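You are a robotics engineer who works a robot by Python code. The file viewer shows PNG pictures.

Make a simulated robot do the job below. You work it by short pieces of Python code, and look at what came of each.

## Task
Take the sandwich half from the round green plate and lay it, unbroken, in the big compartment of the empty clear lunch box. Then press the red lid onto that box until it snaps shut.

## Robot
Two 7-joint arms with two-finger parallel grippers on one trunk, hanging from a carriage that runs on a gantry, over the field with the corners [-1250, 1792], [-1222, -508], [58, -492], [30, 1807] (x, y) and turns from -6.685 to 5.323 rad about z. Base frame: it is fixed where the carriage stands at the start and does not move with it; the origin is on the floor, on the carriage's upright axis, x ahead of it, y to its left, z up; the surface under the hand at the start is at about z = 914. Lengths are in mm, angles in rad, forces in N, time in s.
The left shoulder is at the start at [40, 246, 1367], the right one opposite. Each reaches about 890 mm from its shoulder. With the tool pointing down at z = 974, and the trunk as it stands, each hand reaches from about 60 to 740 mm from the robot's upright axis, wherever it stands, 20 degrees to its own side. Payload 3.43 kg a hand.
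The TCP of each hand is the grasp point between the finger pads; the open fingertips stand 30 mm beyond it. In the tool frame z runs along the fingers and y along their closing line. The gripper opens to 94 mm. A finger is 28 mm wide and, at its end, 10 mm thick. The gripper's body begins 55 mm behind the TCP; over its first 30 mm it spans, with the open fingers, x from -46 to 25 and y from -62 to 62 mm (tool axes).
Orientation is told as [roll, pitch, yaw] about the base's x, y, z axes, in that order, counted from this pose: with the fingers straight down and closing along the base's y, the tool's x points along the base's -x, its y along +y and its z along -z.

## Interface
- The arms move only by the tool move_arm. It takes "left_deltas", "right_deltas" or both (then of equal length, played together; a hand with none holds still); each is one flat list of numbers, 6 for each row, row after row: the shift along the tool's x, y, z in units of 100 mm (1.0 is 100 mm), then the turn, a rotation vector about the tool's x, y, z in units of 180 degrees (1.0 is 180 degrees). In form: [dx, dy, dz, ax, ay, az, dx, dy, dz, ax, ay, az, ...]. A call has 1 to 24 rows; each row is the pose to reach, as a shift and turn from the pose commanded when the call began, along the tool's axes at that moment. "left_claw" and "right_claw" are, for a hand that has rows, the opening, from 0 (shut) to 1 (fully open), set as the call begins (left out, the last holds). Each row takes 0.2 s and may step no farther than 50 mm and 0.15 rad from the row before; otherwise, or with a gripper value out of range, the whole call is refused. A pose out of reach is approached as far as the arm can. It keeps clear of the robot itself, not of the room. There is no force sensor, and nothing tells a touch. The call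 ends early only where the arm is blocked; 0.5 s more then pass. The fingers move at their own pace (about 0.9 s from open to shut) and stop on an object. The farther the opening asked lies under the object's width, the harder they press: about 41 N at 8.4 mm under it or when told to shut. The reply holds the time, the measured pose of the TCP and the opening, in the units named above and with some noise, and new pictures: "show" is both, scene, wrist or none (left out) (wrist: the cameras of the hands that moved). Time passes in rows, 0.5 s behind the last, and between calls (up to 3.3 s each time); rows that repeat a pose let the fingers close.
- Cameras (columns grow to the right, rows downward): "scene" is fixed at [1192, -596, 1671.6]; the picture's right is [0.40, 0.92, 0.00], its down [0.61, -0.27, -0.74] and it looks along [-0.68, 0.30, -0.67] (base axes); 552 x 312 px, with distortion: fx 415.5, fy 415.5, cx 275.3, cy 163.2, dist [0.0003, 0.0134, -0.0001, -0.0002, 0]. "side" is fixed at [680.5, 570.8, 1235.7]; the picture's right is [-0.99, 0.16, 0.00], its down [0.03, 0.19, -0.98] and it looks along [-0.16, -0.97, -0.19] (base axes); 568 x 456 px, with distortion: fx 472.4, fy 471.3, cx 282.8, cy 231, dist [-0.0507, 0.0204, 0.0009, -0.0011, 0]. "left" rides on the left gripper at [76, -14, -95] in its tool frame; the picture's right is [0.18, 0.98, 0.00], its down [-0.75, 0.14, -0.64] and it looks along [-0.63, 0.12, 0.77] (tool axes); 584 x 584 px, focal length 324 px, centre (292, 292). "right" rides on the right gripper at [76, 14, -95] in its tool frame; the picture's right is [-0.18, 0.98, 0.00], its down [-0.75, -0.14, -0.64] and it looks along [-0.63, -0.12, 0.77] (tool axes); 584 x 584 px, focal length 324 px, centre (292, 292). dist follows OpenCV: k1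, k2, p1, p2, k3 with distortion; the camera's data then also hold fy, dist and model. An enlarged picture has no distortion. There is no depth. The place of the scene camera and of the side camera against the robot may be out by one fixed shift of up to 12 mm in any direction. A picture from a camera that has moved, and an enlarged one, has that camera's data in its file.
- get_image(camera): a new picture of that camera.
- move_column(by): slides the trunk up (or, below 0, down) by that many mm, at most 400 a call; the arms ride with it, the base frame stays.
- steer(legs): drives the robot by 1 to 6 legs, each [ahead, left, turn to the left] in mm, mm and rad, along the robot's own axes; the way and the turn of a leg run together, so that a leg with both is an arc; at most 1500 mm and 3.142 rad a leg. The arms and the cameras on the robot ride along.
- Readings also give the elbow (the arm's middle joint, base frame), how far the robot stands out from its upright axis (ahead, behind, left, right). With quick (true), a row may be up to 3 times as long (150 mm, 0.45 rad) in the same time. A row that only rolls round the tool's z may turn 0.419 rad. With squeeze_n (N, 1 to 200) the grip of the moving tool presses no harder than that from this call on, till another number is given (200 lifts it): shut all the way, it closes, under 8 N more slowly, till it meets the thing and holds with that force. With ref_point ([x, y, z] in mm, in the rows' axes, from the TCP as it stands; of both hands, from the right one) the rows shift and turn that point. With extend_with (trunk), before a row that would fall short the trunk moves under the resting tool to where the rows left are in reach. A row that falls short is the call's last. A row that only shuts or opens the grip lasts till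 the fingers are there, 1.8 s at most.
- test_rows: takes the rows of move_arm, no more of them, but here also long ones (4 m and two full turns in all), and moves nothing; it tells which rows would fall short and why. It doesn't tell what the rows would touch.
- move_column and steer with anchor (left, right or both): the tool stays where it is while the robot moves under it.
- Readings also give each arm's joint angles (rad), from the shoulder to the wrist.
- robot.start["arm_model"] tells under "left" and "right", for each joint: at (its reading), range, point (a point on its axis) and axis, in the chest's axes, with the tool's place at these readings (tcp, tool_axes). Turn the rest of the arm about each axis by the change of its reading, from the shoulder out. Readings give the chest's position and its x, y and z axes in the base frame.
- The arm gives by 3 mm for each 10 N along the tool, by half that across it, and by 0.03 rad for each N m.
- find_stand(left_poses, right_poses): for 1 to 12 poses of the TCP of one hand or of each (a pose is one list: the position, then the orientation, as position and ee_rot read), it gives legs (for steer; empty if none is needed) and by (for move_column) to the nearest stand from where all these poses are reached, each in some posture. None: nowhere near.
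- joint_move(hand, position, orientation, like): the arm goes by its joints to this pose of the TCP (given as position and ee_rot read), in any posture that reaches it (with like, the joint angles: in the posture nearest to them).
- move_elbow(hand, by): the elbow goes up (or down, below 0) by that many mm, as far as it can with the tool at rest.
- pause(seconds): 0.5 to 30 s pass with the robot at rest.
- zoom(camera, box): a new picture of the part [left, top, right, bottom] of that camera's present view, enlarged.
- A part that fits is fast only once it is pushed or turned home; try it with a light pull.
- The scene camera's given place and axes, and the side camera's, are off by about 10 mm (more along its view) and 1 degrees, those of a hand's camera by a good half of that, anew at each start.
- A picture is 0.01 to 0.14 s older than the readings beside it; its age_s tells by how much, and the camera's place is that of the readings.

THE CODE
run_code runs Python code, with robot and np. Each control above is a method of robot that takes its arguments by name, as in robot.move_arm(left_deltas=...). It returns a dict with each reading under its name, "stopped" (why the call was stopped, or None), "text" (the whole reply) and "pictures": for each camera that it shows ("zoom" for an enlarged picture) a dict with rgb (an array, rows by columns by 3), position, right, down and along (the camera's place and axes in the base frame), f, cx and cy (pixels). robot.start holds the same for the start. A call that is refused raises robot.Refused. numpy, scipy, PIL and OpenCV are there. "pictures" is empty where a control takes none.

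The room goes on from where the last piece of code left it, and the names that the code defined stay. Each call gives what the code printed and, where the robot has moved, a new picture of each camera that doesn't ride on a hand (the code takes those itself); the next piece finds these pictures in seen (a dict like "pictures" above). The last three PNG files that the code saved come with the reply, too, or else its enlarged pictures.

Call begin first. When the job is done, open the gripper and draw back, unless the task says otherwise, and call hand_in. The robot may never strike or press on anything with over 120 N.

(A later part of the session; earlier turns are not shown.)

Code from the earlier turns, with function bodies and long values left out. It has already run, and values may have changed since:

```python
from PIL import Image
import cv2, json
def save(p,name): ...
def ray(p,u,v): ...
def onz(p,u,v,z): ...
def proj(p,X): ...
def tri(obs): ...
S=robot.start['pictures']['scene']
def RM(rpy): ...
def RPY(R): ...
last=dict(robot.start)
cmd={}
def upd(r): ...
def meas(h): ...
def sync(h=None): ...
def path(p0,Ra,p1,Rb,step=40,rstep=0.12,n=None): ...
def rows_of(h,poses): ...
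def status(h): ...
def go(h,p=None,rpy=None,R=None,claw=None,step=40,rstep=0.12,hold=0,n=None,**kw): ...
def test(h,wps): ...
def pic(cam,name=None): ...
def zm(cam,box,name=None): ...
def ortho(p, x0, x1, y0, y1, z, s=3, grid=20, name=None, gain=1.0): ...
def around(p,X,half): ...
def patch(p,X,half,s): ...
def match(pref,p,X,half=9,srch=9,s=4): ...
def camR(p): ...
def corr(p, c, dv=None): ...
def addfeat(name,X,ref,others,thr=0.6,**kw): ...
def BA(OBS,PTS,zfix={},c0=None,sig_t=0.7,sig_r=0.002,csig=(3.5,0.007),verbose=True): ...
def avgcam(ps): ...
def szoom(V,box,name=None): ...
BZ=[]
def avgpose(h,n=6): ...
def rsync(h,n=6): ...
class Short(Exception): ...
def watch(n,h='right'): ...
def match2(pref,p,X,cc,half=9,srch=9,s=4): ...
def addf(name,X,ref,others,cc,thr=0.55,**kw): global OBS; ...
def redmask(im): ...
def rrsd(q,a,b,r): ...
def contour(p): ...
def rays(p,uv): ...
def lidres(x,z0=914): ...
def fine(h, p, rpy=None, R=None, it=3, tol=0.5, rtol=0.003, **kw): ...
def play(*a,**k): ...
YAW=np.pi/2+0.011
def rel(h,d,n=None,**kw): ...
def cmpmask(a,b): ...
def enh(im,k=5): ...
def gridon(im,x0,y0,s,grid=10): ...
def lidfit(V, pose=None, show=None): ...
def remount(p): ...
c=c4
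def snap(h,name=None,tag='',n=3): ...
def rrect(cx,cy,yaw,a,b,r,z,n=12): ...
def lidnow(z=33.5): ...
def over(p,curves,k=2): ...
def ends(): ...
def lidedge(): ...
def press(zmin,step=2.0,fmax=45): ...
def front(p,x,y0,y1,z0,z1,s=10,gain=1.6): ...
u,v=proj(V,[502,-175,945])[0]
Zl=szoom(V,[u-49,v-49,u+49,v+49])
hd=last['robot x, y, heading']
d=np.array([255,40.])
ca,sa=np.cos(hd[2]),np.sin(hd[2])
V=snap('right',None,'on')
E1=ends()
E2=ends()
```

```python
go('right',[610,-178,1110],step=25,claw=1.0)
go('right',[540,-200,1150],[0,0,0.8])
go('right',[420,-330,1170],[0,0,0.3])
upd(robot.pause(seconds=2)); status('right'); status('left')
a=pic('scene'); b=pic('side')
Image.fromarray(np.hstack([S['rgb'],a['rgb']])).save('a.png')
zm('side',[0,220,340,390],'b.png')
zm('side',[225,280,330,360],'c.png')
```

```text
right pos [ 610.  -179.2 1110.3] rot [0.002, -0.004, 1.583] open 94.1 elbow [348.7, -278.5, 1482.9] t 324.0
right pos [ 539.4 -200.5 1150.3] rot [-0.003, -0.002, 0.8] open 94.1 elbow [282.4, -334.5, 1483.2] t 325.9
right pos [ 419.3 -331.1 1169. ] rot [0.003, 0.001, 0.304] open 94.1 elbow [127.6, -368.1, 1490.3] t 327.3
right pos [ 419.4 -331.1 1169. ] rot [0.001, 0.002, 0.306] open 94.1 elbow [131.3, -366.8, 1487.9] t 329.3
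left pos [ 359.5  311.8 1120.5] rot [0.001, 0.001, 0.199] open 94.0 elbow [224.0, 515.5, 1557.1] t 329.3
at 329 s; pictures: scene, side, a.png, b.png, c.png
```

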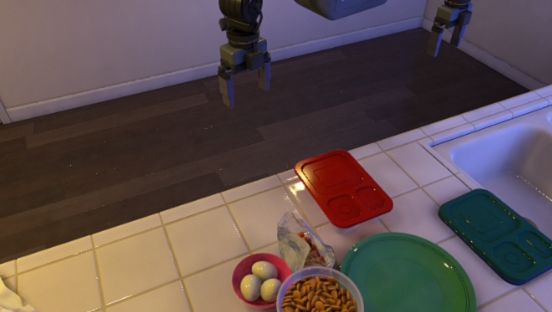

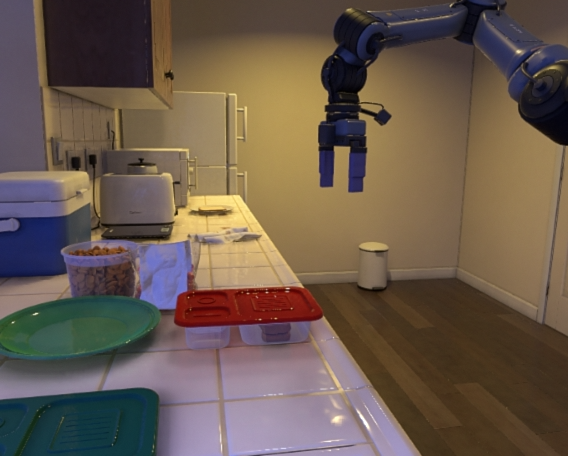

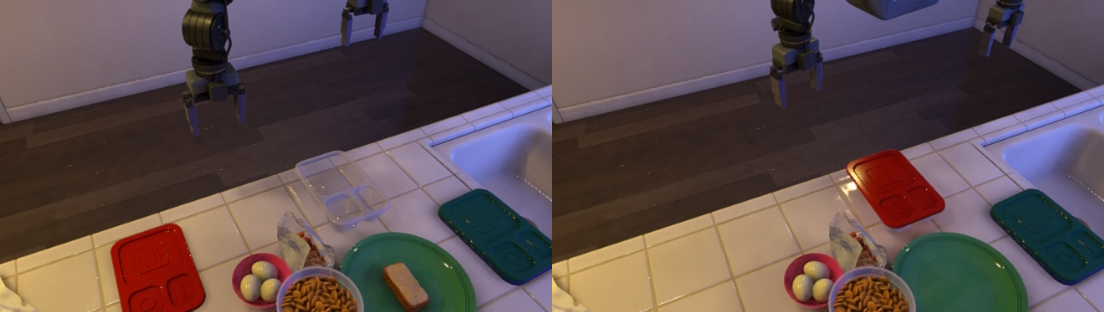

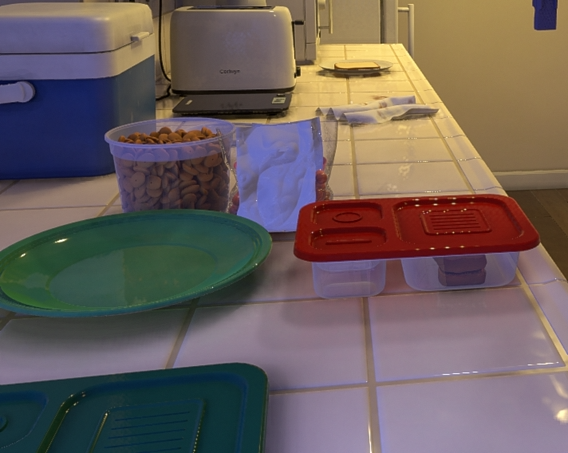

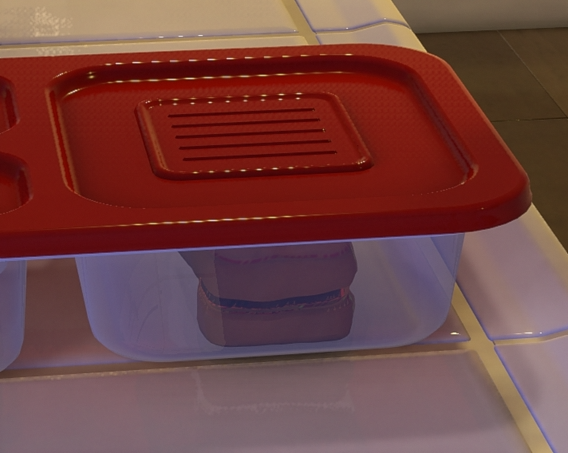

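Request:
hand_in()

```text
Handed in.
```

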